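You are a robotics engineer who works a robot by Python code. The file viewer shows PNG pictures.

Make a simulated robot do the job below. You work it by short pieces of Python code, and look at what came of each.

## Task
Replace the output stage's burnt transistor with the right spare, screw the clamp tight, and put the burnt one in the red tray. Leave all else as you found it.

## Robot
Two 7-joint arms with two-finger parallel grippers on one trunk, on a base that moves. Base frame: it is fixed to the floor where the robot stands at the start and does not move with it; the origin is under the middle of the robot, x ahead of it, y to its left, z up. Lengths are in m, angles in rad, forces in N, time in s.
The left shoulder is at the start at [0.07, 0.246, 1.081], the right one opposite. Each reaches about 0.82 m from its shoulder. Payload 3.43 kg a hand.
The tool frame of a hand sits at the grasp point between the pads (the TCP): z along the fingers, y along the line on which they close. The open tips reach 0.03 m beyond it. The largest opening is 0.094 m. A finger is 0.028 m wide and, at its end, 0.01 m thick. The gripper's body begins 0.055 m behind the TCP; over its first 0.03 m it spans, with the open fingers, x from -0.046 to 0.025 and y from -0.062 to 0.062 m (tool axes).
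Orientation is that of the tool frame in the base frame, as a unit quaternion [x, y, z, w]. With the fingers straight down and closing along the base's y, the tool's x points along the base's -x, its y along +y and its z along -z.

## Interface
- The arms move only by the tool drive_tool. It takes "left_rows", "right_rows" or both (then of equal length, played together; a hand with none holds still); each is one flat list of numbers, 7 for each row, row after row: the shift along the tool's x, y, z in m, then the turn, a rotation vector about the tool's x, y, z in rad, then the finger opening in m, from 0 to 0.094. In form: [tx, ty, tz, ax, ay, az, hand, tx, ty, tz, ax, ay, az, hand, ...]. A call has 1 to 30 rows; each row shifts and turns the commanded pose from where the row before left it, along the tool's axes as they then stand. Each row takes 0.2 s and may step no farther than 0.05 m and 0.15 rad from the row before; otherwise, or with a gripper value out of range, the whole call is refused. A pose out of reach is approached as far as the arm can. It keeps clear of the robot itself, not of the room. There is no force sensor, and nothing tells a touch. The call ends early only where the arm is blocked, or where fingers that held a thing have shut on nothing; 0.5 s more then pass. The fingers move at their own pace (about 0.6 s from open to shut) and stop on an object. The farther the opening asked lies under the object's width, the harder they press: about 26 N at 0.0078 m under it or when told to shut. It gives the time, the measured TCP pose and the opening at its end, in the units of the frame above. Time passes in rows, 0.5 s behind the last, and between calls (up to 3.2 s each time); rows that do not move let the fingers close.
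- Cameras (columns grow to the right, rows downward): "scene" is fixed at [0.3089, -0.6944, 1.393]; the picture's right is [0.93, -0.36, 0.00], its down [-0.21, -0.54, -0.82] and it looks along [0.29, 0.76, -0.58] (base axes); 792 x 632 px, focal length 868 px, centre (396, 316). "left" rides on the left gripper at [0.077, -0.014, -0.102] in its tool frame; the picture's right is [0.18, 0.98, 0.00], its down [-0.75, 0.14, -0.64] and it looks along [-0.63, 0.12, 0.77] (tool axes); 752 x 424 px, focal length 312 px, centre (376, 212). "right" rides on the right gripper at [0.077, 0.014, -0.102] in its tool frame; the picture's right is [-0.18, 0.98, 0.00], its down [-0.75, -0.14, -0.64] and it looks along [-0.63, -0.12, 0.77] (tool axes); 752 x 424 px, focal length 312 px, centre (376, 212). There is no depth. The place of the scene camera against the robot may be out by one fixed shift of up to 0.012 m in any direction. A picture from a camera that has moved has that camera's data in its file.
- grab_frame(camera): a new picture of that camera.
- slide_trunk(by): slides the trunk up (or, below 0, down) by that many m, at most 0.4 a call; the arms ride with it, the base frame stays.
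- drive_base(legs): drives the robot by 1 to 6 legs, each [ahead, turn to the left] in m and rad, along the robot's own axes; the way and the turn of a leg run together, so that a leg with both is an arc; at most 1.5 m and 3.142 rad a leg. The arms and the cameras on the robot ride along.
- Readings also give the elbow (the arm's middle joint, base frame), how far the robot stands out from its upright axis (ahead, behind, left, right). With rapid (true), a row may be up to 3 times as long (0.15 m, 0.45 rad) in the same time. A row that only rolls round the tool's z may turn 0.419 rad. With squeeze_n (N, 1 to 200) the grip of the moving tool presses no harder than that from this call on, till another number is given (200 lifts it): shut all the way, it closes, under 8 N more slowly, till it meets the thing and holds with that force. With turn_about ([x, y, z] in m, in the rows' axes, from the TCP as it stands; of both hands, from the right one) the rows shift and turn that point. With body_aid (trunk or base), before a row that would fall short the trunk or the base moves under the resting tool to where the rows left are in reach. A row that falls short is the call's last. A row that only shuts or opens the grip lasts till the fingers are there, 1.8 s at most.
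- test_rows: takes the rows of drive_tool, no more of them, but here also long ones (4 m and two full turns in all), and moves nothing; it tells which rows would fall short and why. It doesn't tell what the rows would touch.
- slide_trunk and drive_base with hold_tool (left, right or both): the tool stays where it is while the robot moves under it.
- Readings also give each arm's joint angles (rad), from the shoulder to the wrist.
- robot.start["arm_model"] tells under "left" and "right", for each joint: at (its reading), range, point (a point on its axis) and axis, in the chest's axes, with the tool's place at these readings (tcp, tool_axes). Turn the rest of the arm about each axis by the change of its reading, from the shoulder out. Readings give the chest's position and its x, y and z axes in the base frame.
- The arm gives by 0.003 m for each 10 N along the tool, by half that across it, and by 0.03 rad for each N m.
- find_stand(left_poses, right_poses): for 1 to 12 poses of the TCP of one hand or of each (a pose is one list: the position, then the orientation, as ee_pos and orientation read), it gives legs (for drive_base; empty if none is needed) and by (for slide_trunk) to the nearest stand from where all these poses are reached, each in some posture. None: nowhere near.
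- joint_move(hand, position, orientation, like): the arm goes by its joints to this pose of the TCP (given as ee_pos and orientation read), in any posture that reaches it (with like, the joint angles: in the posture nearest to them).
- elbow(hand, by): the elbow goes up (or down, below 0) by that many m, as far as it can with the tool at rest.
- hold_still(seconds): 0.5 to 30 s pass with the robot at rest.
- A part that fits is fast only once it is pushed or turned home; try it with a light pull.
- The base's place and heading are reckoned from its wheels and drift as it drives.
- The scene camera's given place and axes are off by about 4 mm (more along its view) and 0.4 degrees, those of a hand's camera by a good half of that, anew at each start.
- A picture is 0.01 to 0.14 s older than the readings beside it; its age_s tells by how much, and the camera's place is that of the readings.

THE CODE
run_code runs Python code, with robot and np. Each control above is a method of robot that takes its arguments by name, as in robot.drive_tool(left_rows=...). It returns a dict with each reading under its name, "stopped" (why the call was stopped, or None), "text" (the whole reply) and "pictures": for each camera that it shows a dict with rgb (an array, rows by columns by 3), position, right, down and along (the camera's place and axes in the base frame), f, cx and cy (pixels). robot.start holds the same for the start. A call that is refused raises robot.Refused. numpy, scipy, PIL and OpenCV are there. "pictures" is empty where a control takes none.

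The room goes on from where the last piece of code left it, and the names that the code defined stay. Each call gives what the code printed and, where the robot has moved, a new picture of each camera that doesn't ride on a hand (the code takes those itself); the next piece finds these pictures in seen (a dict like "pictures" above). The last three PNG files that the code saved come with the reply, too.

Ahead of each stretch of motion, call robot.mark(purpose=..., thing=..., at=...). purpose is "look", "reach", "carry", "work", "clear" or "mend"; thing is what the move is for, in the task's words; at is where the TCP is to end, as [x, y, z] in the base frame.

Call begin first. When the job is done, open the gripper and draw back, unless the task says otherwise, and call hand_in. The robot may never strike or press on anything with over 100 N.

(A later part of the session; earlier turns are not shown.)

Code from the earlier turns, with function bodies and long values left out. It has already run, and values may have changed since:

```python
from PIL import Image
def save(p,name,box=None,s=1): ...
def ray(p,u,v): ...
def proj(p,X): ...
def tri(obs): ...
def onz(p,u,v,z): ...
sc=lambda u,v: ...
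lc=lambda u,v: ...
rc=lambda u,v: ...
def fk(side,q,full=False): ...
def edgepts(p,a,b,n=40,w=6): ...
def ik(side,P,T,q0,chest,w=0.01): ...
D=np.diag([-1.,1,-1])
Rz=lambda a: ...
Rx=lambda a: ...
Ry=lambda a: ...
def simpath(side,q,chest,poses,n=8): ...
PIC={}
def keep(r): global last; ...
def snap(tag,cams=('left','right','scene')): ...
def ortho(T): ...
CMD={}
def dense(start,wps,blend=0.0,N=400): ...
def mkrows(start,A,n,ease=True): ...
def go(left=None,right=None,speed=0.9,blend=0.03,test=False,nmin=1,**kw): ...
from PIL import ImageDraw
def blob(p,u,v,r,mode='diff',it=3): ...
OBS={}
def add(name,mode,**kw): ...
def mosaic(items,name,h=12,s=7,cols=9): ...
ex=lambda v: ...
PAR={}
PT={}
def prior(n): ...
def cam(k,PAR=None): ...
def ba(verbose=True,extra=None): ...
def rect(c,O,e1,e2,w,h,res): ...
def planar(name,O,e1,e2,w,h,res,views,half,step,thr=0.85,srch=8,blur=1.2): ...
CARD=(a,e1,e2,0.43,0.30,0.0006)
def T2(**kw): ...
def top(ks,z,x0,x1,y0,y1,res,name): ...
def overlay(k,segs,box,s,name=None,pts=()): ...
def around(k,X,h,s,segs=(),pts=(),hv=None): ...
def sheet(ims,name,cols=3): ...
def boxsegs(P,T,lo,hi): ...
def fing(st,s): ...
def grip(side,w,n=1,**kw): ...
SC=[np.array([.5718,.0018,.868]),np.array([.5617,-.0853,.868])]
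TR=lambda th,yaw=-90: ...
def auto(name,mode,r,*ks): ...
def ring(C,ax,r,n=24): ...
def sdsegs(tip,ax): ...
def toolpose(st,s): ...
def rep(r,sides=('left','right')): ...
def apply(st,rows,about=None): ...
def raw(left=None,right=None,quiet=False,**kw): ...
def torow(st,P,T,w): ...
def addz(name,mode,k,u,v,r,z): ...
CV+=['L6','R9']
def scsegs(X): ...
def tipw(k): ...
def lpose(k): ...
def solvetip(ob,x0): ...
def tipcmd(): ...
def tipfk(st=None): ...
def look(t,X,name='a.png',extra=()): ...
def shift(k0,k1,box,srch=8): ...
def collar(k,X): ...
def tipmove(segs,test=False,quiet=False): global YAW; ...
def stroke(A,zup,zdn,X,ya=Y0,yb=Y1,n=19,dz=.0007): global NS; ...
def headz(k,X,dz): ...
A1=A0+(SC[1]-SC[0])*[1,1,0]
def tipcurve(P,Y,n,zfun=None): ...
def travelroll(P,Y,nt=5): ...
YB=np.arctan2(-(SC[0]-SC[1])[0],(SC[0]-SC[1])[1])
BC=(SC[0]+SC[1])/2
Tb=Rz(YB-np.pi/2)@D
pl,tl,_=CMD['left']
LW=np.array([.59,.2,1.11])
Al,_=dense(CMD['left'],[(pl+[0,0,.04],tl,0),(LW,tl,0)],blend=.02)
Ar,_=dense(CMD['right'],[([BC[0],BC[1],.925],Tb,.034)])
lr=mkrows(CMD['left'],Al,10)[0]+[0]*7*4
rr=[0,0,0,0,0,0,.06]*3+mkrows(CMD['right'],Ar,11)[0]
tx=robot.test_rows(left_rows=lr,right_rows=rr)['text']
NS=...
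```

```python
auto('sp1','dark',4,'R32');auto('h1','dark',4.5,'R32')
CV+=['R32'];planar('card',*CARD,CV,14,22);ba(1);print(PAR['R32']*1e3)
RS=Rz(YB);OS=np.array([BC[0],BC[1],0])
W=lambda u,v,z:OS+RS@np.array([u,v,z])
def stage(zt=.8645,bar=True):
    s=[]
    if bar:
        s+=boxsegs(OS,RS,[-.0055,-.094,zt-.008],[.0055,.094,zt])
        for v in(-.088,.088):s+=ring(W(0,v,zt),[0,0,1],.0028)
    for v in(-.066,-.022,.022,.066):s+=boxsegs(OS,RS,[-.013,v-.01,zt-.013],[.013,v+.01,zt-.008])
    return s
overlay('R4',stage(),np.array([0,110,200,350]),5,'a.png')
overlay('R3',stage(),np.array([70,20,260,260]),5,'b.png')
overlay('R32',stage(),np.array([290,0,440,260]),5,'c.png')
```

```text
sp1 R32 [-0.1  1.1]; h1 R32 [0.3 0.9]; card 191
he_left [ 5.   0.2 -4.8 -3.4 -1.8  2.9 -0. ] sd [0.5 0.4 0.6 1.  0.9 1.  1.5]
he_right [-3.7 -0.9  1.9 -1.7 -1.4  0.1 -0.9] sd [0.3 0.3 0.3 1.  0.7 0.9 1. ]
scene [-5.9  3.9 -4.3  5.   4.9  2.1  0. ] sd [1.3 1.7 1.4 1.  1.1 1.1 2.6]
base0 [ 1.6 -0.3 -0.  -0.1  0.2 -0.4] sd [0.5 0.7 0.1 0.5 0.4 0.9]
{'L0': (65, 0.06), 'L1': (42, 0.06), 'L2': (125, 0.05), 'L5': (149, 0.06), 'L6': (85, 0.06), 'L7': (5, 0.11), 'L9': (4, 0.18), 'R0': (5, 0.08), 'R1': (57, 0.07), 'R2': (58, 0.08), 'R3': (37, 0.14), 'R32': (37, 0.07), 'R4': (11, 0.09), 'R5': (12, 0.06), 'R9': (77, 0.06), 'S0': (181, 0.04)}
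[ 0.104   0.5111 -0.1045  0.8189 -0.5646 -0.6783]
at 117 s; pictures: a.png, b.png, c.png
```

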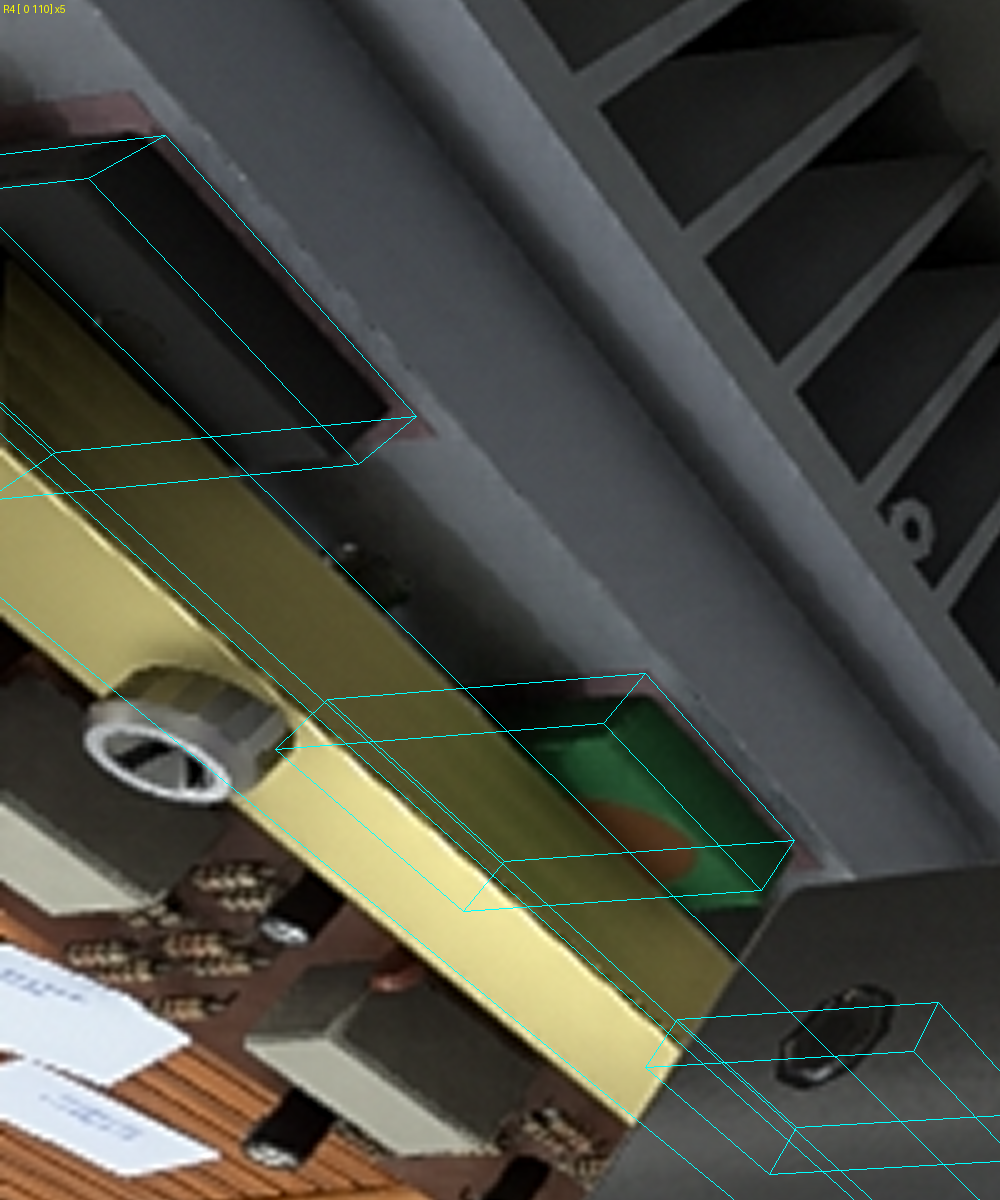

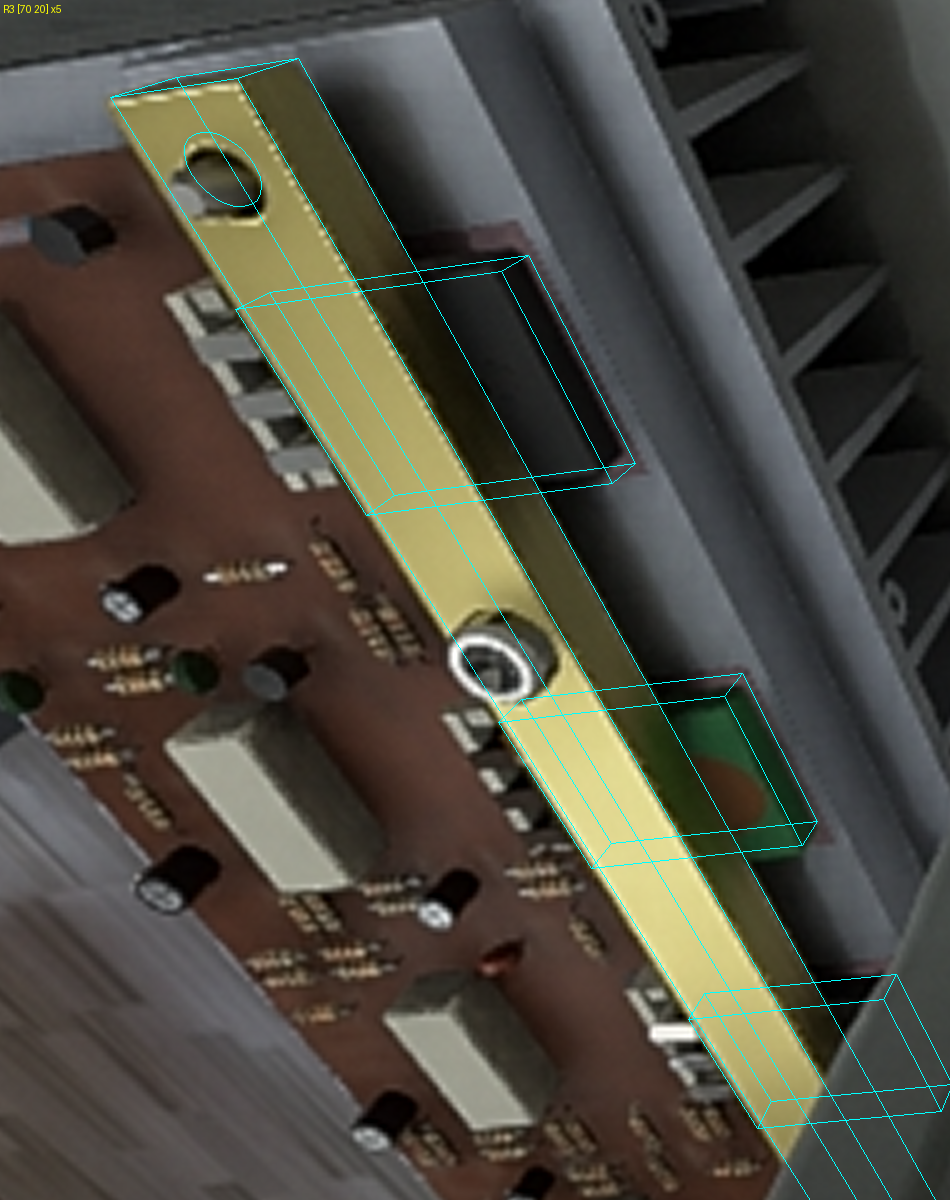

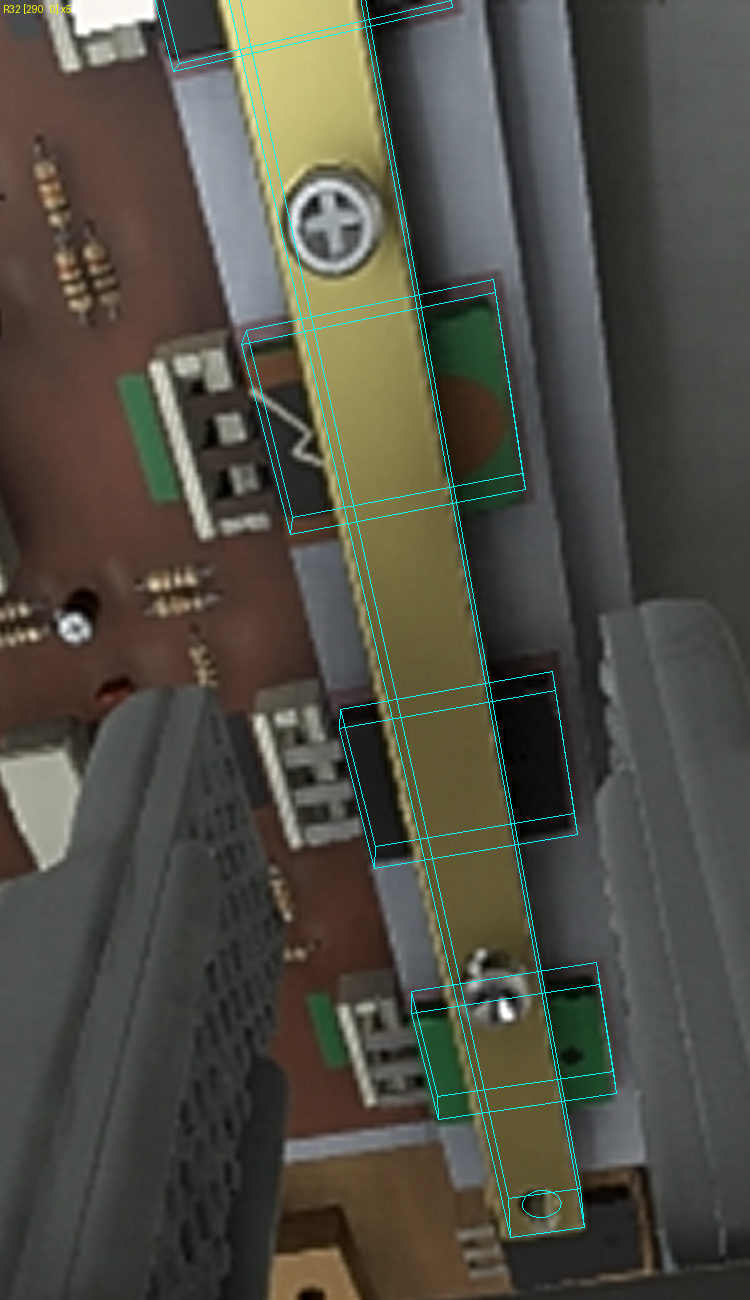

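```python
GB=W(-.0008,-.0003,.8885)
go(right=[(GB,Tb,.024)],speed=.35)
NS+=1;snap(NS,('right',));kb0='R%d'%NS
grip('right',0.0)
NS+=1;snap(NS,('right','left'));kb1='R%d'%NS;print(kb0,kb1)
sheet([overlay(k,stage(),np.array([270,0,490,270]),3.5) for k in(kb0,kb1)],'a.png')
```

```text
t 117.8 stopped None chest [0.1423, -0.0011, 1.0806] [-0.1  0.3 -0.5]
  right cmd [ 0.5655 -0.0412  0.8885] ee-cmd [ 1.1 -0.7 -1. ] fk-cmd [ 0.3 -0.5 -0.7] rot [-5.  -1.8 -1.3] w 0.0254 q [1.726, 0.506, 1.408, 1.915, 1.131, 1.742, -0.599]
t 118.4 stopped None chest [0.1423, -0.0012, 1.0806] [ 0.   0.3 -0.5]
  right cmd [ 0.5655 -0.0412  0.8885] ee-cmd [ 0.6 -0.3 -1. ] fk-cmd [-0.3  0.2 -0.5] rot [-4.5 -2.3  0.3] w 0.011 q [1.728, 0.504, 1.407, 1.916, 1.133, 1.74, -0.597]
R33 R34
at 118 s; pictures: scene, a.png
```

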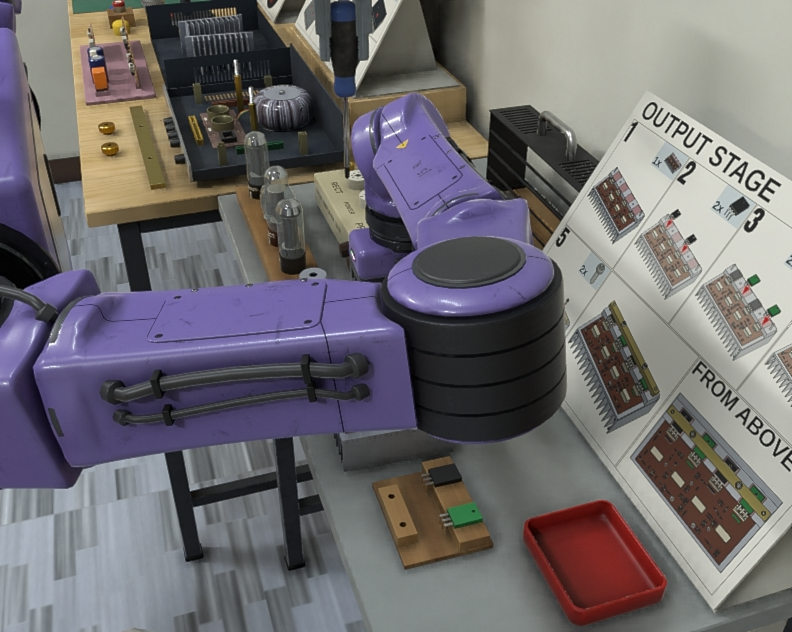

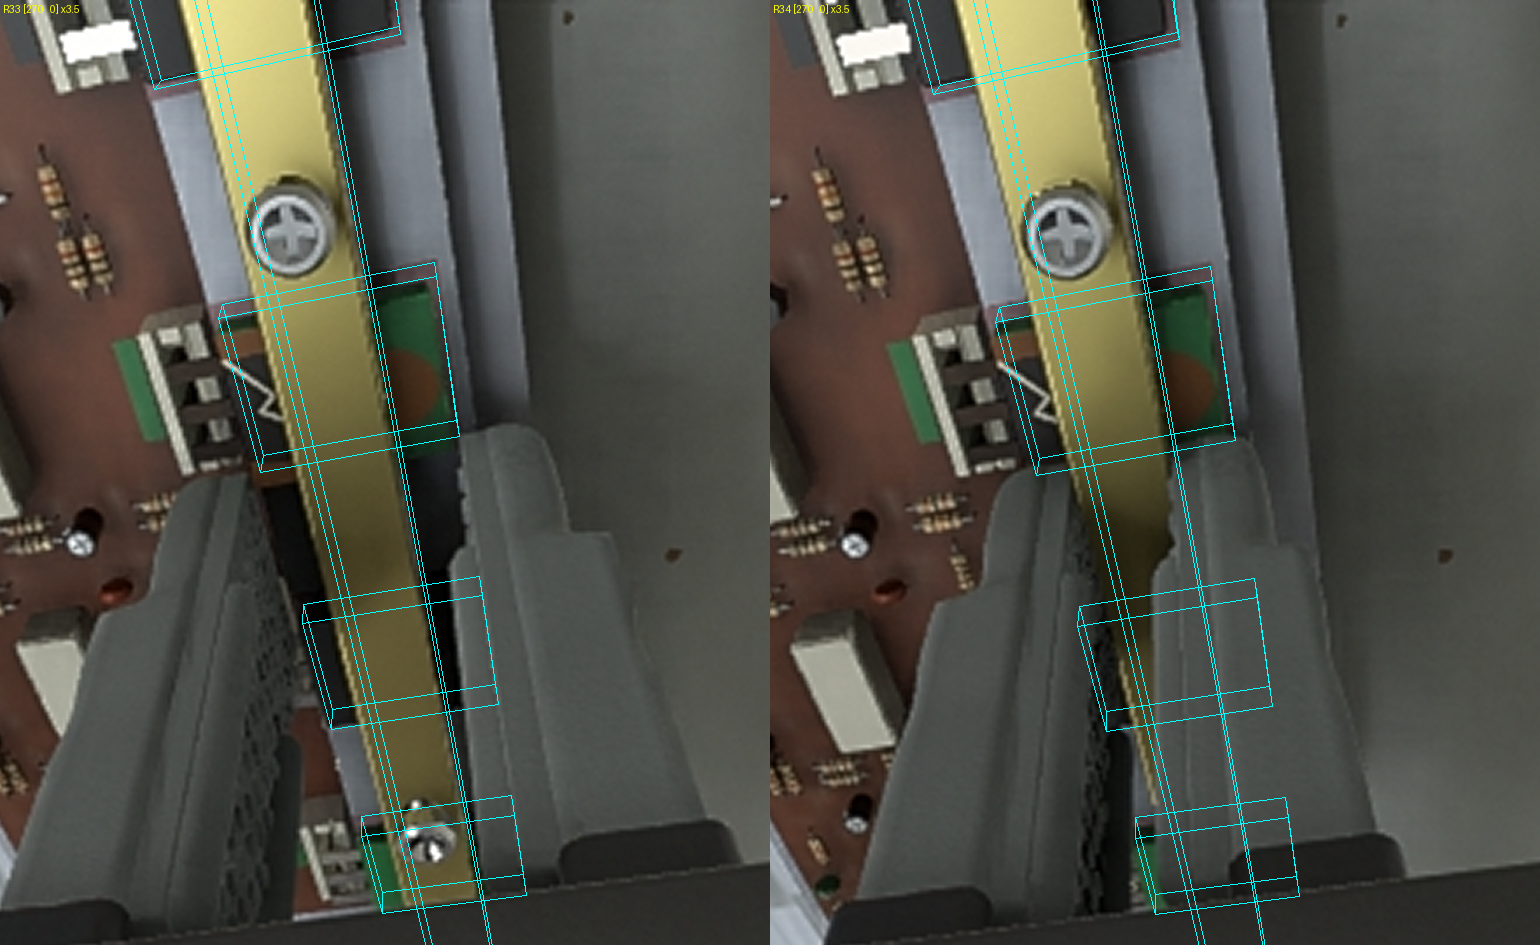

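```python
PARK=np.array([.652,-.05,.8325])
robot.mark(purpose='carry',thing='clamp with its screws',at=PARK.tolist())
go(right=[(GB+[0,0,.0075],Tb,0)],nmin=3)
NS+=1;snap(NS,('right','left'));k='R%d'%NS
sheet([overlay(k_,[],np.array([270,0,490,270]),3.5) for k_ in(kb1,k)],'a.png')
save(PIC['L%d'%NS],'b.png')
```

```text
t 119.6 stopped None chest [0.1423, -0.0011, 1.0806] [-0.1  0.2 -0.5]
  right cmd [ 0.5655 -0.0412  0.896 ] ee-cmd [ 1.4  1.8 -1.7] fk-cmd [ 0.7  0.5 -0.4] rot [-4.4 -3.6  0.1] w 0.011 q [1.742, 0.504, 1.414, 1.913, 1.143, 1.752, -0.606]
at 120 s; pictures: scene, a.png, b.png
```

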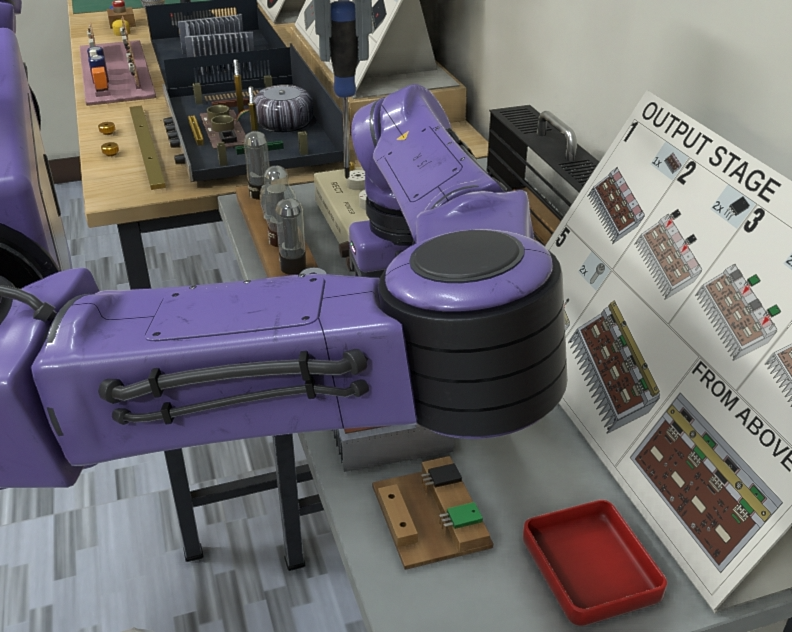

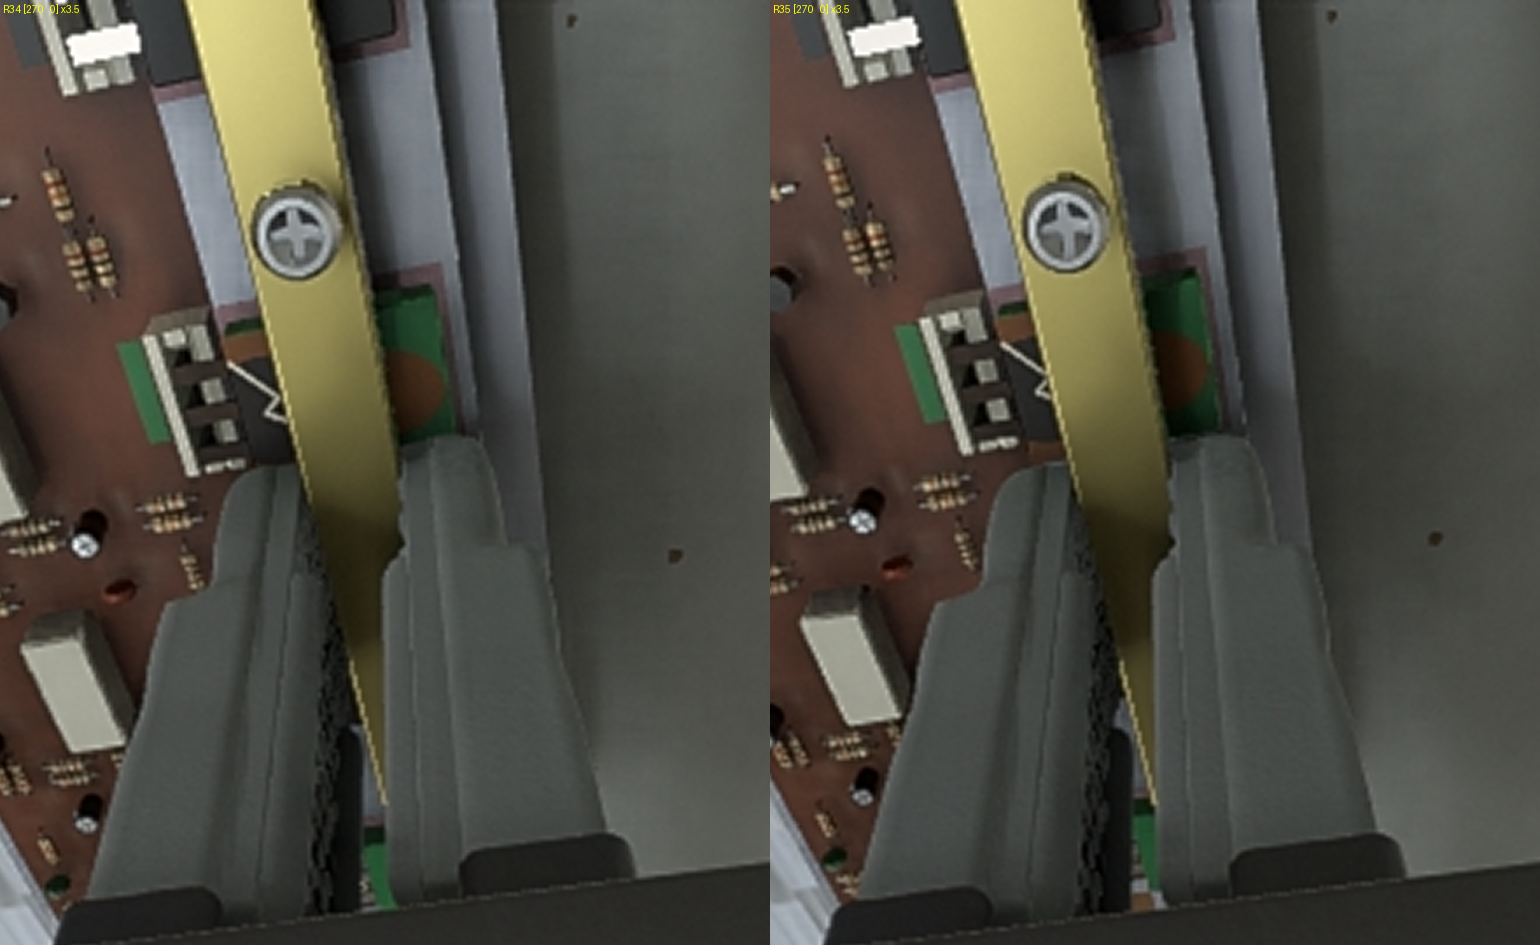

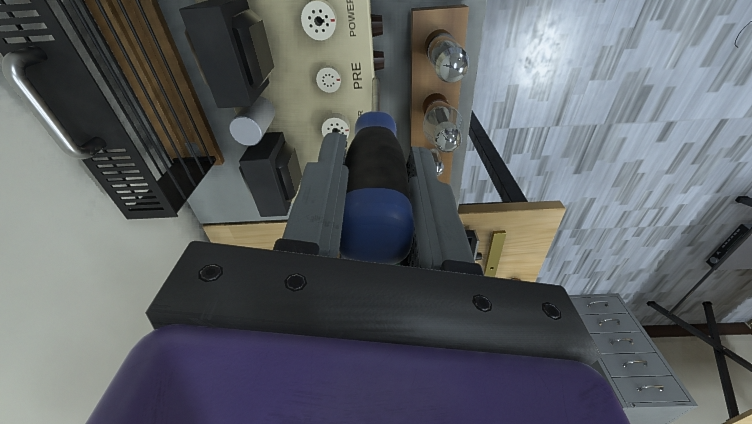

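```python
PARK=np.array([.655,-.05,.8315])
go(right=[(GB+[0,0,.04],Tb,0),(np.r_[PARK[:2]-[.012,0],GB[2]+.036],Tb,0),(PARK+[0,0,.02],Tb,0)],speed=.45,blend=.015)
NS+=1;snap(NS,('right','scene'));k='R%d'%NS;kbhold=k
save(PIC[k],'a.png',s=2)
```

```text
t 122.2 stopped None chest [0.1423, -0.0011, 1.0806] [-0.1  0.2 -0.5]
  right cmd [ 0.655  -0.05    0.8515] ee-cmd [-0.9 -1.6 -0.6] fk-cmd [ 0.4 -0.7  0.7] rot [ 2.8 -3.8 -1.4] w 0.011 q [1.667, 0.412, 1.347, 1.564, 1.161, 1.655, -0.819]
at 122 s; pictures: scene, a.png
```

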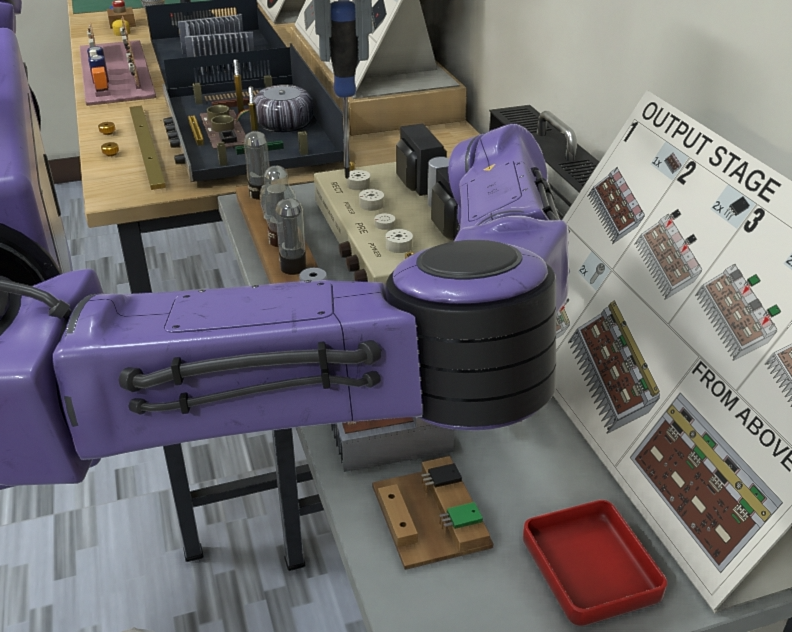

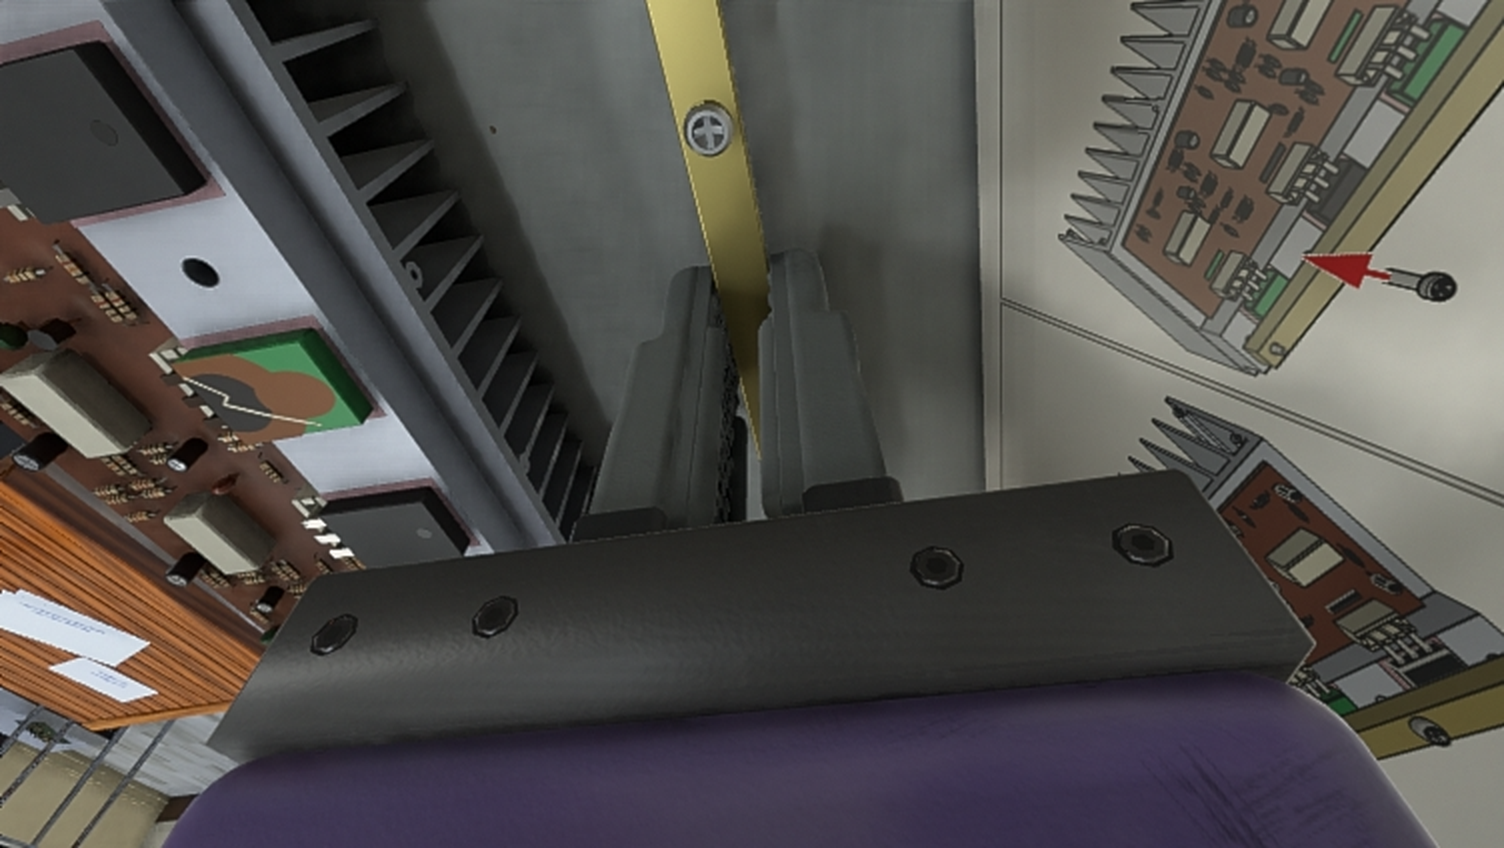

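```python
PARK[2]=.8312
go(right=[(PARK,Tb,0)],nmin=6)
NS+=1;snap(NS,('right',));k='R%d'%NS;kpark=k
sheet([overlay(k_,[],np.array([270,0,490,270]),3.5) for k_ in(kbhold,k)],'a.png')
```

```text
t 123.8 stopped None chest [0.1423, -0.0012, 1.0806] [-0.1  0.3 -0.5]
  right cmd [ 0.655  -0.05    0.8312] ee-cmd [ 1.3 -0.7 -1.2] fk-cmd [-0.  -0.6 -0.4] rot [ 0.9  0.5 -1.1] w 0.011 q [1.63, 0.403, 1.332, 1.55, 1.148, 1.62, -0.805]
at 124 s; pictures: scene, a.png
```

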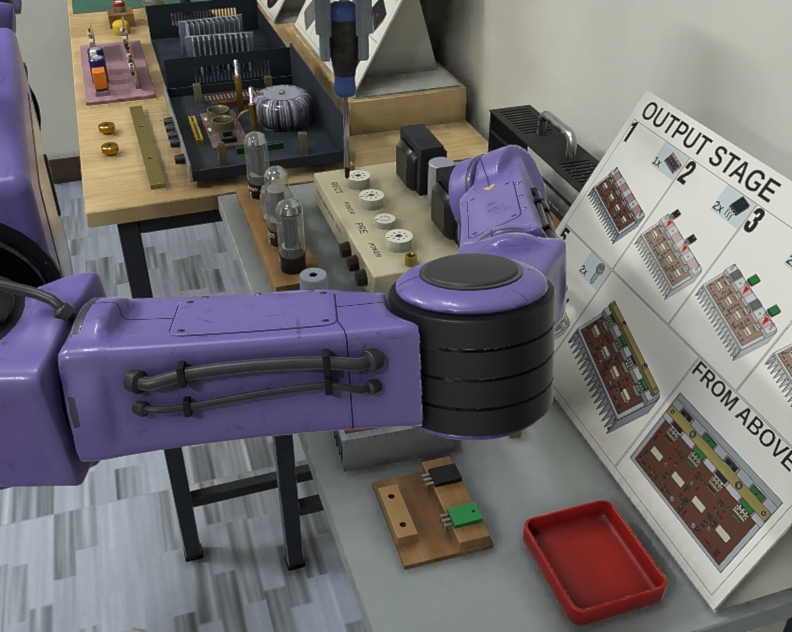

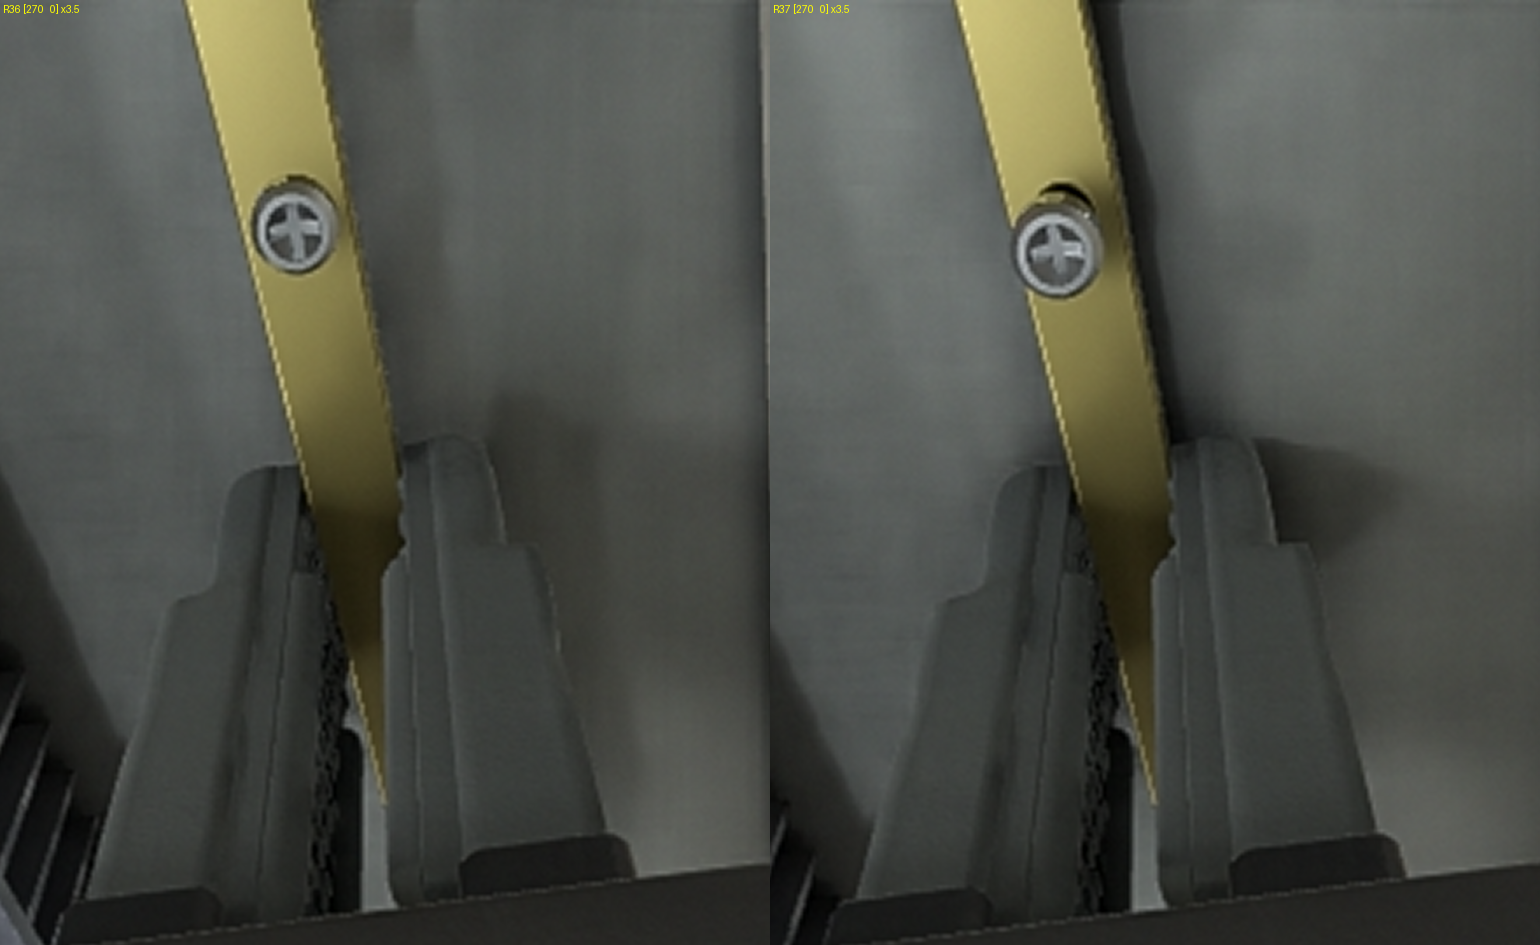

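```python
robot.mark(purpose='clear',thing='clamp',at=(PARK+[0,0,.08]).tolist())
grip('right',0.028)
NS+=1;snap(NS,('right',));kpark2='R%d'%NS
Tt=Rz(YB)@D
HT=W(-.001,.0205,.912)
robot.mark(purpose='reach',thing='burnt transistor',at=W(-.001,.0205,.883).tolist())
wp=[(PARK+[0,0,.05],Tb,.028),(PARK+[-.012,.005,.09],Rz(YB-1.3)@D,.03),(HT,Tt,.03)]
go(right=wp,test=True)
go(right=wp,blend=.02)
NS+=1;snap(NS,('right','scene'));k='R%d'%NS;kh1=k;print(kpark2,kh1)
save(PIC[k],'a.png',s=2);overlay(kpark2,[],np.array([270,0,490,270]),3.5,'b.png')
```

```text
t 124.4 stopped None chest [0.1423, -0.0011, 1.0806] [-0.1  0.2 -0.5]
  right cmd [ 0.655  -0.05    0.8312] ee-cmd [ 1.5 -0.6 -1.4] fk-cmd [ 0.3 -0.  -0.4] rot [ 0.7 -0.1 -1.1] w 0.028 q [1.63, 0.401, 1.332, 1.548, 1.148, 1.62, -0.805]
14 every row is in reach
t 127.7 stopped None chest [0.1422, -0.0011, 1.0806] [-0.1  0.2 -0.5]
  right cmd [ 0.5677 -0.0205  0.912 ] ee-cmd [ 1.  -1.  -0.8] fk-cmd [ 0.7 -1.4 -0.5] rot [ 5.6  1.4 -2.6] w 0.0314 q [1.871, 0.428, 1.33, 1.861, 1.307, 1.656, -2.145]
R38 R39
at 128 s; pictures: scene, a.png, b.png
```

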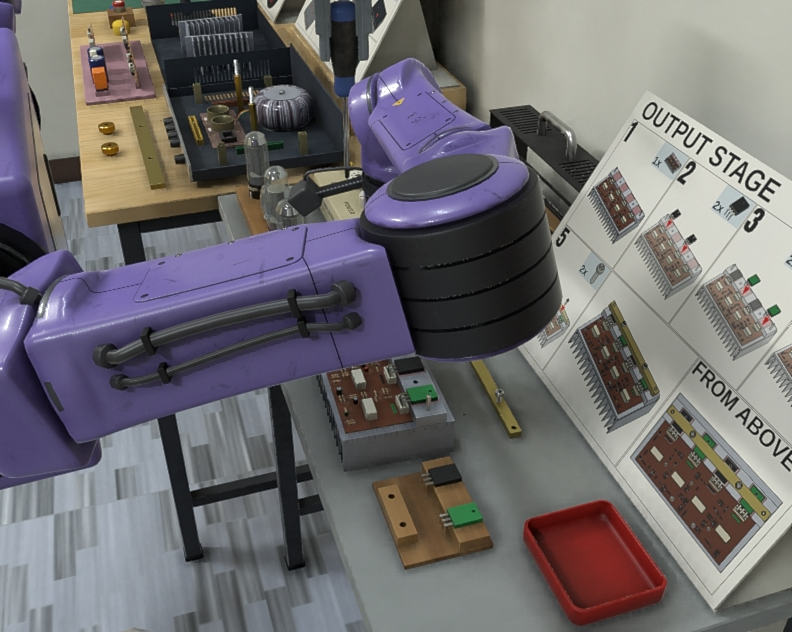

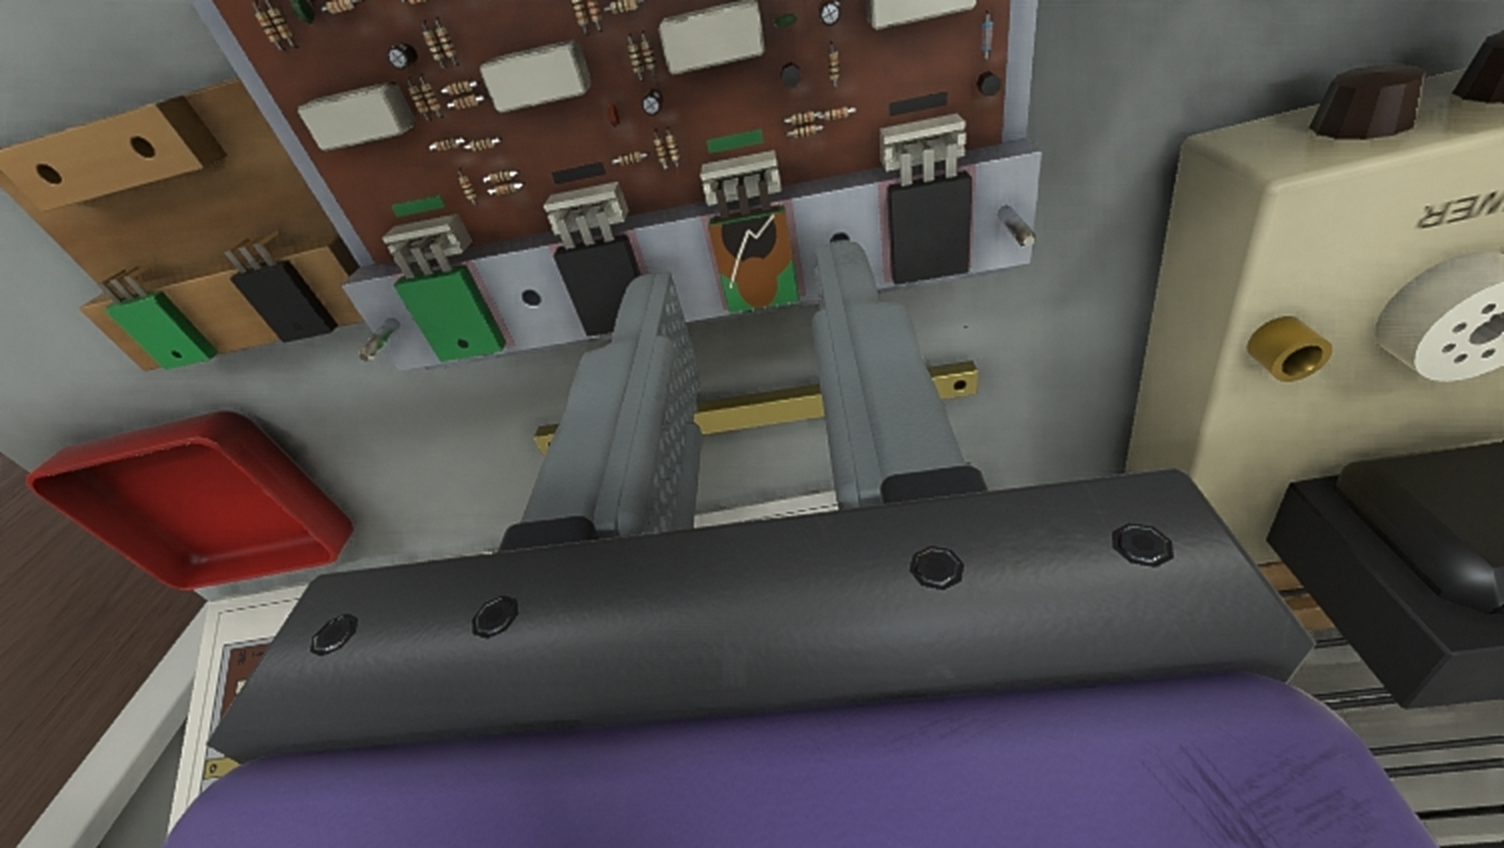

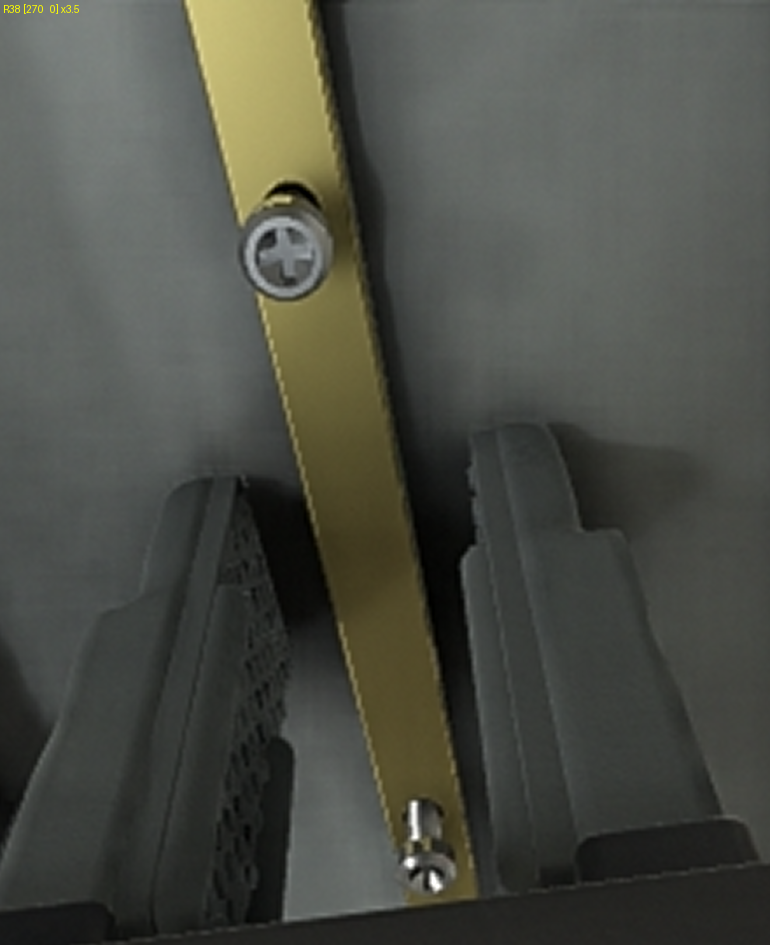

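```python
auto('h1','dark',9,'R39');auto('h2','dark',9,'R39');auto('gh','dark',4,'R39');auto('gl1','green',16,'R39');auto('sp2','dark',2.5,'R39')
auto('sp1','dark',4,'R33','R34','R35');auto('sp3','dark',3.5,'R33','R34','R35','R36','R37')
addz('rh2','dark','R39',265.5,148.5,7,.8515);addz('rh1','dark','R36',100.5,136,12,.8515);auto('rh1','dark',15,'R37')
addz('g4h','dark','R39',231.2,171.5,4.5,.857);auto('g4h','dark',3,'S39','R32');auto('g4h','dark',4,'R2')
addz('gl2','green','R39',209,103,15,.8435);auto('gl2','green',11,'R1');auto('gl2','green',8,'S0','R0')
addz('kl1','dark','R39',459,52,16.5,.8435);auto('kl1','dark',10,'R1','L7');auto('kl1','dark',13,'L0')
addz('kl2','dark','R39',289,86.5,15,.8435);auto('kl2','dark',10,'R1','L7')
CV+=['R36','R37'];planar('card',*CARD,CV,14,22);ba(2)
for n in('rh1','rh2','g4h','gh','gl1','gl2','kl1','kl2','sp1'):print(n,PT[n],RS.T@(PT[n]-OS),{k:tuple((proj(cam(k),PT[n])-o[:2]).round(1).tolist()) for k,o in OBS[n].items()})
def topf(ks,O,R,z,u0,u1,v0,v1,res,name,cols=1,g=5):
    out=[]
    for k in ks:
        im=Image.fromarray(rect(cam(k),O+R@[u1,v1,z],R@[0,-1,0],R@[-1,0,0],v1-v0,u1-u0,res));d=ImageDraw.Draw(im);q=g/1000
        for x in np.arange(np.ceil(u0/q),u1/q):
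            for y in np.arange(np.ceil(v0/q),v1/q):
                u,v=(v1-y*q)/res,(u1-x*q)/res;d.ellipse((u-1,v-1,u+1,v+1),fill=(0,255,255))
            d.text((0,(u1-x*q)/res-5),'%d'%(x*g),fill=(255,255,0))
        for y in np.arange(np.ceil(v0/q),v1/q):d.text(((v1-y*q)/res-5,0),'%d'%(y*g),fill=(255,255,0))
        d.text((25,15),k,fill=(255,0,0));out.append(im)
    sheet(out,name,cols)
topf(['R39','R36','R37','R33','R32','L0'],OS,RS,.857,-.03,.02,-.0,.05,.0001,'a.png',3)
```

```text
h1 R39 [-1.  -0.4]; h2 R39 [-0.8 -0.4]; gh R39 [-0.6 -0.3]; gl1 R39 [-1.5 -1.3]; sp2 R39 [-1.  -0.6]; sp1 R33 [-1.2  0.8]; sp1 R34 [-1.4  0.4]; sp1 R35 [-0.3  0.4]; sp3 R33 [-2.1  2.1]; sp3 R34 [-2.7  1.6]; sp3 R35 [-1.   0.9]; sp3 R36 [1.  2.3]; sp3 R37 [-0.6  2.6]; rh1 R37 [-0.9 -0.7]; g4h S39 [ 0. -1.]; g4h R32 [-0.3 -0.6]; g4h R2 [ 1.6 -0.6]; gl2 R1 [1.  1.5]; gl2 S0 [ 1.2 -1. ]; gl2 R0 [0.9 3.5]; kl1 R1 [0.9 0.2]; kl1 L7 [0.5 4.9]; kl1 L0 [0.9 0.9]; kl2 R1 [0.6 1. ]; kl2 L7 [0.2 2.9]; card 193
he_left [ 4.9  0.2 -5.1 -2.6 -1.7  3.  -0.2] sd [0.5 0.4 0.5 1.  0.9 0.9 1.5]
he_right [-3.6 -0.7  1.7 -1.8 -2.1  0.2 -0.5] sd [0.2 0.2 0.3 0.8 0.7 0.8 0.9]
scene [-5.5  3.8 -3.8  4.6  4.3  2.6 -0.4] sd [1.2 1.7 1.3 0.9 1.  1.  2.5]
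base0 [ 1.4 -0.4 -0.  -0.1  0.2 -0.2] sd [0.4 0.7 0.1 0.5 0.4 0.9]
L0 [-0.  -0.  -0.1 -0.3  0.3 -0.5]
L1 [-0.5  0.3  0.2  0.8  0.1 -0.3]
L2 [-0.4 -0.2 -0.1 -0.9  0.8  0.7]
L5 [ 0.5 -0.1  0.   0.1 -0.8  1.4]
L6 [ 0.1  0.3 -0.1  0.4  0.2  0.3]
L7 [ 0.  -0.2  0.1  0.  -0.2 -0.9]
L9 [-0.   0.2  0.1  0.4  0.1 -0.8]
R0 [ 0.1  0.   0.  -0.1 -0.2  0.4]
R1 [-0.2  0.3  0.1 -0.  -0.2  1.3]
R2 [-0.2 -0.9 -0.2 -0.5  0.2 -0.4]
R3 [-1.1 -0.3 -0.2 -0.   1.1 -0.1]
R32 [-0.   0.3 -0.1  0.2 -0.2 -0.5]
R33 [ 0.4  0.2  0.   0.1 -0.4  0.3]
R34 [ 0.5 -0.   0.1 -0.1 -0.5 -0.1]
R35 [-0.1 -0.1 -0.1 -0.1  0.2  0.2]
R36 [-0.4  0.5 -0.7  0.6  0.8 -0.1]
R37 [ 0.8  0.4  0.6  0.2 -0.7 -0.7]
R39 [ 0.5  0.3  0.2  0.   0.2 -0.3]
R4 [-0.3 -0.5 -0.3  0.3 -0.  -0.8]
R5 [ 0.   0.1  0.   0.1 -0.2  0.3]
R9 [ 0.4 -0.6  0.5 -0.9 -1.1 -1. ]
{'L0': (64, 0.07), 'L1': (43, 0.07), 'L2': (126, 0.06), 'L5': (150, 0.07), 'L6': (87, 0.07), 'L7': (7, 0.2), 'L9': (4, 0.16), 'R0': (6, 0.1), 'R1': (59, 0.07), 'R2': (58, 0.09), 'R3': (37, 0.13), 'R32': (38, 0.07), 'R33': (2, 0.12), 'R34': (2, 0.1), 'R35': (2, 0.11), 'R36': (19, 0.1), 'R37': (12, 0.08), 'R39': (9, 0.18), 'R4': (14, 0.08), 'R5': (11, 0.06), 'R9': (78, 0.06), 'S0': (184, 0.05), 'S39': (1, 0.08)}
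rh1 [0.5715 0.0026 0.8523] [0.0001 0.0439 0.8523] {'R36': (0.0, 0.0), 'R37': (-0.0, -0.0)}
rh2 [ 0.561  -0.0857  0.8515] [-0.0001 -0.0451  0.8515] {'R39': (-0.8, -0.6)}
g4h [ 0.5663 -0.1086  0.8577] [ 0.0077 -0.0672  0.8577] {'R39': (0.2, -0.1), 'S39': (-0.0, -0.1), 'R32': (0.4, 0.0), 'R2': (-0.6, -0.0)}
gh [ 0.5544 -0.233   0.8236] [ 0.0102 -0.1922  0.8236] {'S0': (0.1, 0.0), 'R0': (0.1, 0.1), 'R1': (-0.0, 0.0), 'R39': (-0.0, -0.1)}
gl1 [ 0.5416 -0.0175  0.8437] [-0.0272  0.0205  0.8437] {'L0': (0.2, 0.0), 'L7': (-0.1, 0.0), 'R1': (-0.2, 0.2), 'L6': (0.1, -0.1), 'L9': (0.1, 0.4), 'S0': (-0.2, 0.1), 'R9': (-1.0, 0.0), 'R39': (-0.0, 0.2)}
gl2 [ 0.5318 -0.1047  0.8442] [-0.0269 -0.0672  0.8442] {'R39': (0.5, 1.3), 'R1': (-0.2, -0.1), 'S0': (-0.3, -0.1), 'R0': (-0.3, -2.5)}
kl1 [0.5468 0.0289 0.8439] [-0.0275  0.0671  0.8439] {'R39': (-0.0, -0.2), 'R1': (0.0, 0.3), 'L7': (0.0, -3.9), 'L0': (-0.0, 0.1)}
kl2 [ 0.5366 -0.0593  0.8436] [-0.0274 -0.0216  0.8436] {'R39': (0.2, 0.4), 'R1': (-0.1, -0.1), 'L7': (0.3, -1.4)}
sp1 [ 0.6122 -0.0929  0.8001] [ 0.0516 -0.0463  0.8001] {'S0': (-0.0, -0.1), 'L0': (-0.1, -0.2), 'R1': (0.0, -0.2), 'L2': (0.1, 0.0), 'R2': (-0.1, 0.1), 'R3': (-0.0, -0.1), 'R9': (0.1, -0.0), 'R32': (-0.1, 0.0), 'R33': (0.2, -0.0), 'R34': (0.1, 0.0), 'R35': (0.1, -0.1)}
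at 128 s; pictures: a.png
```

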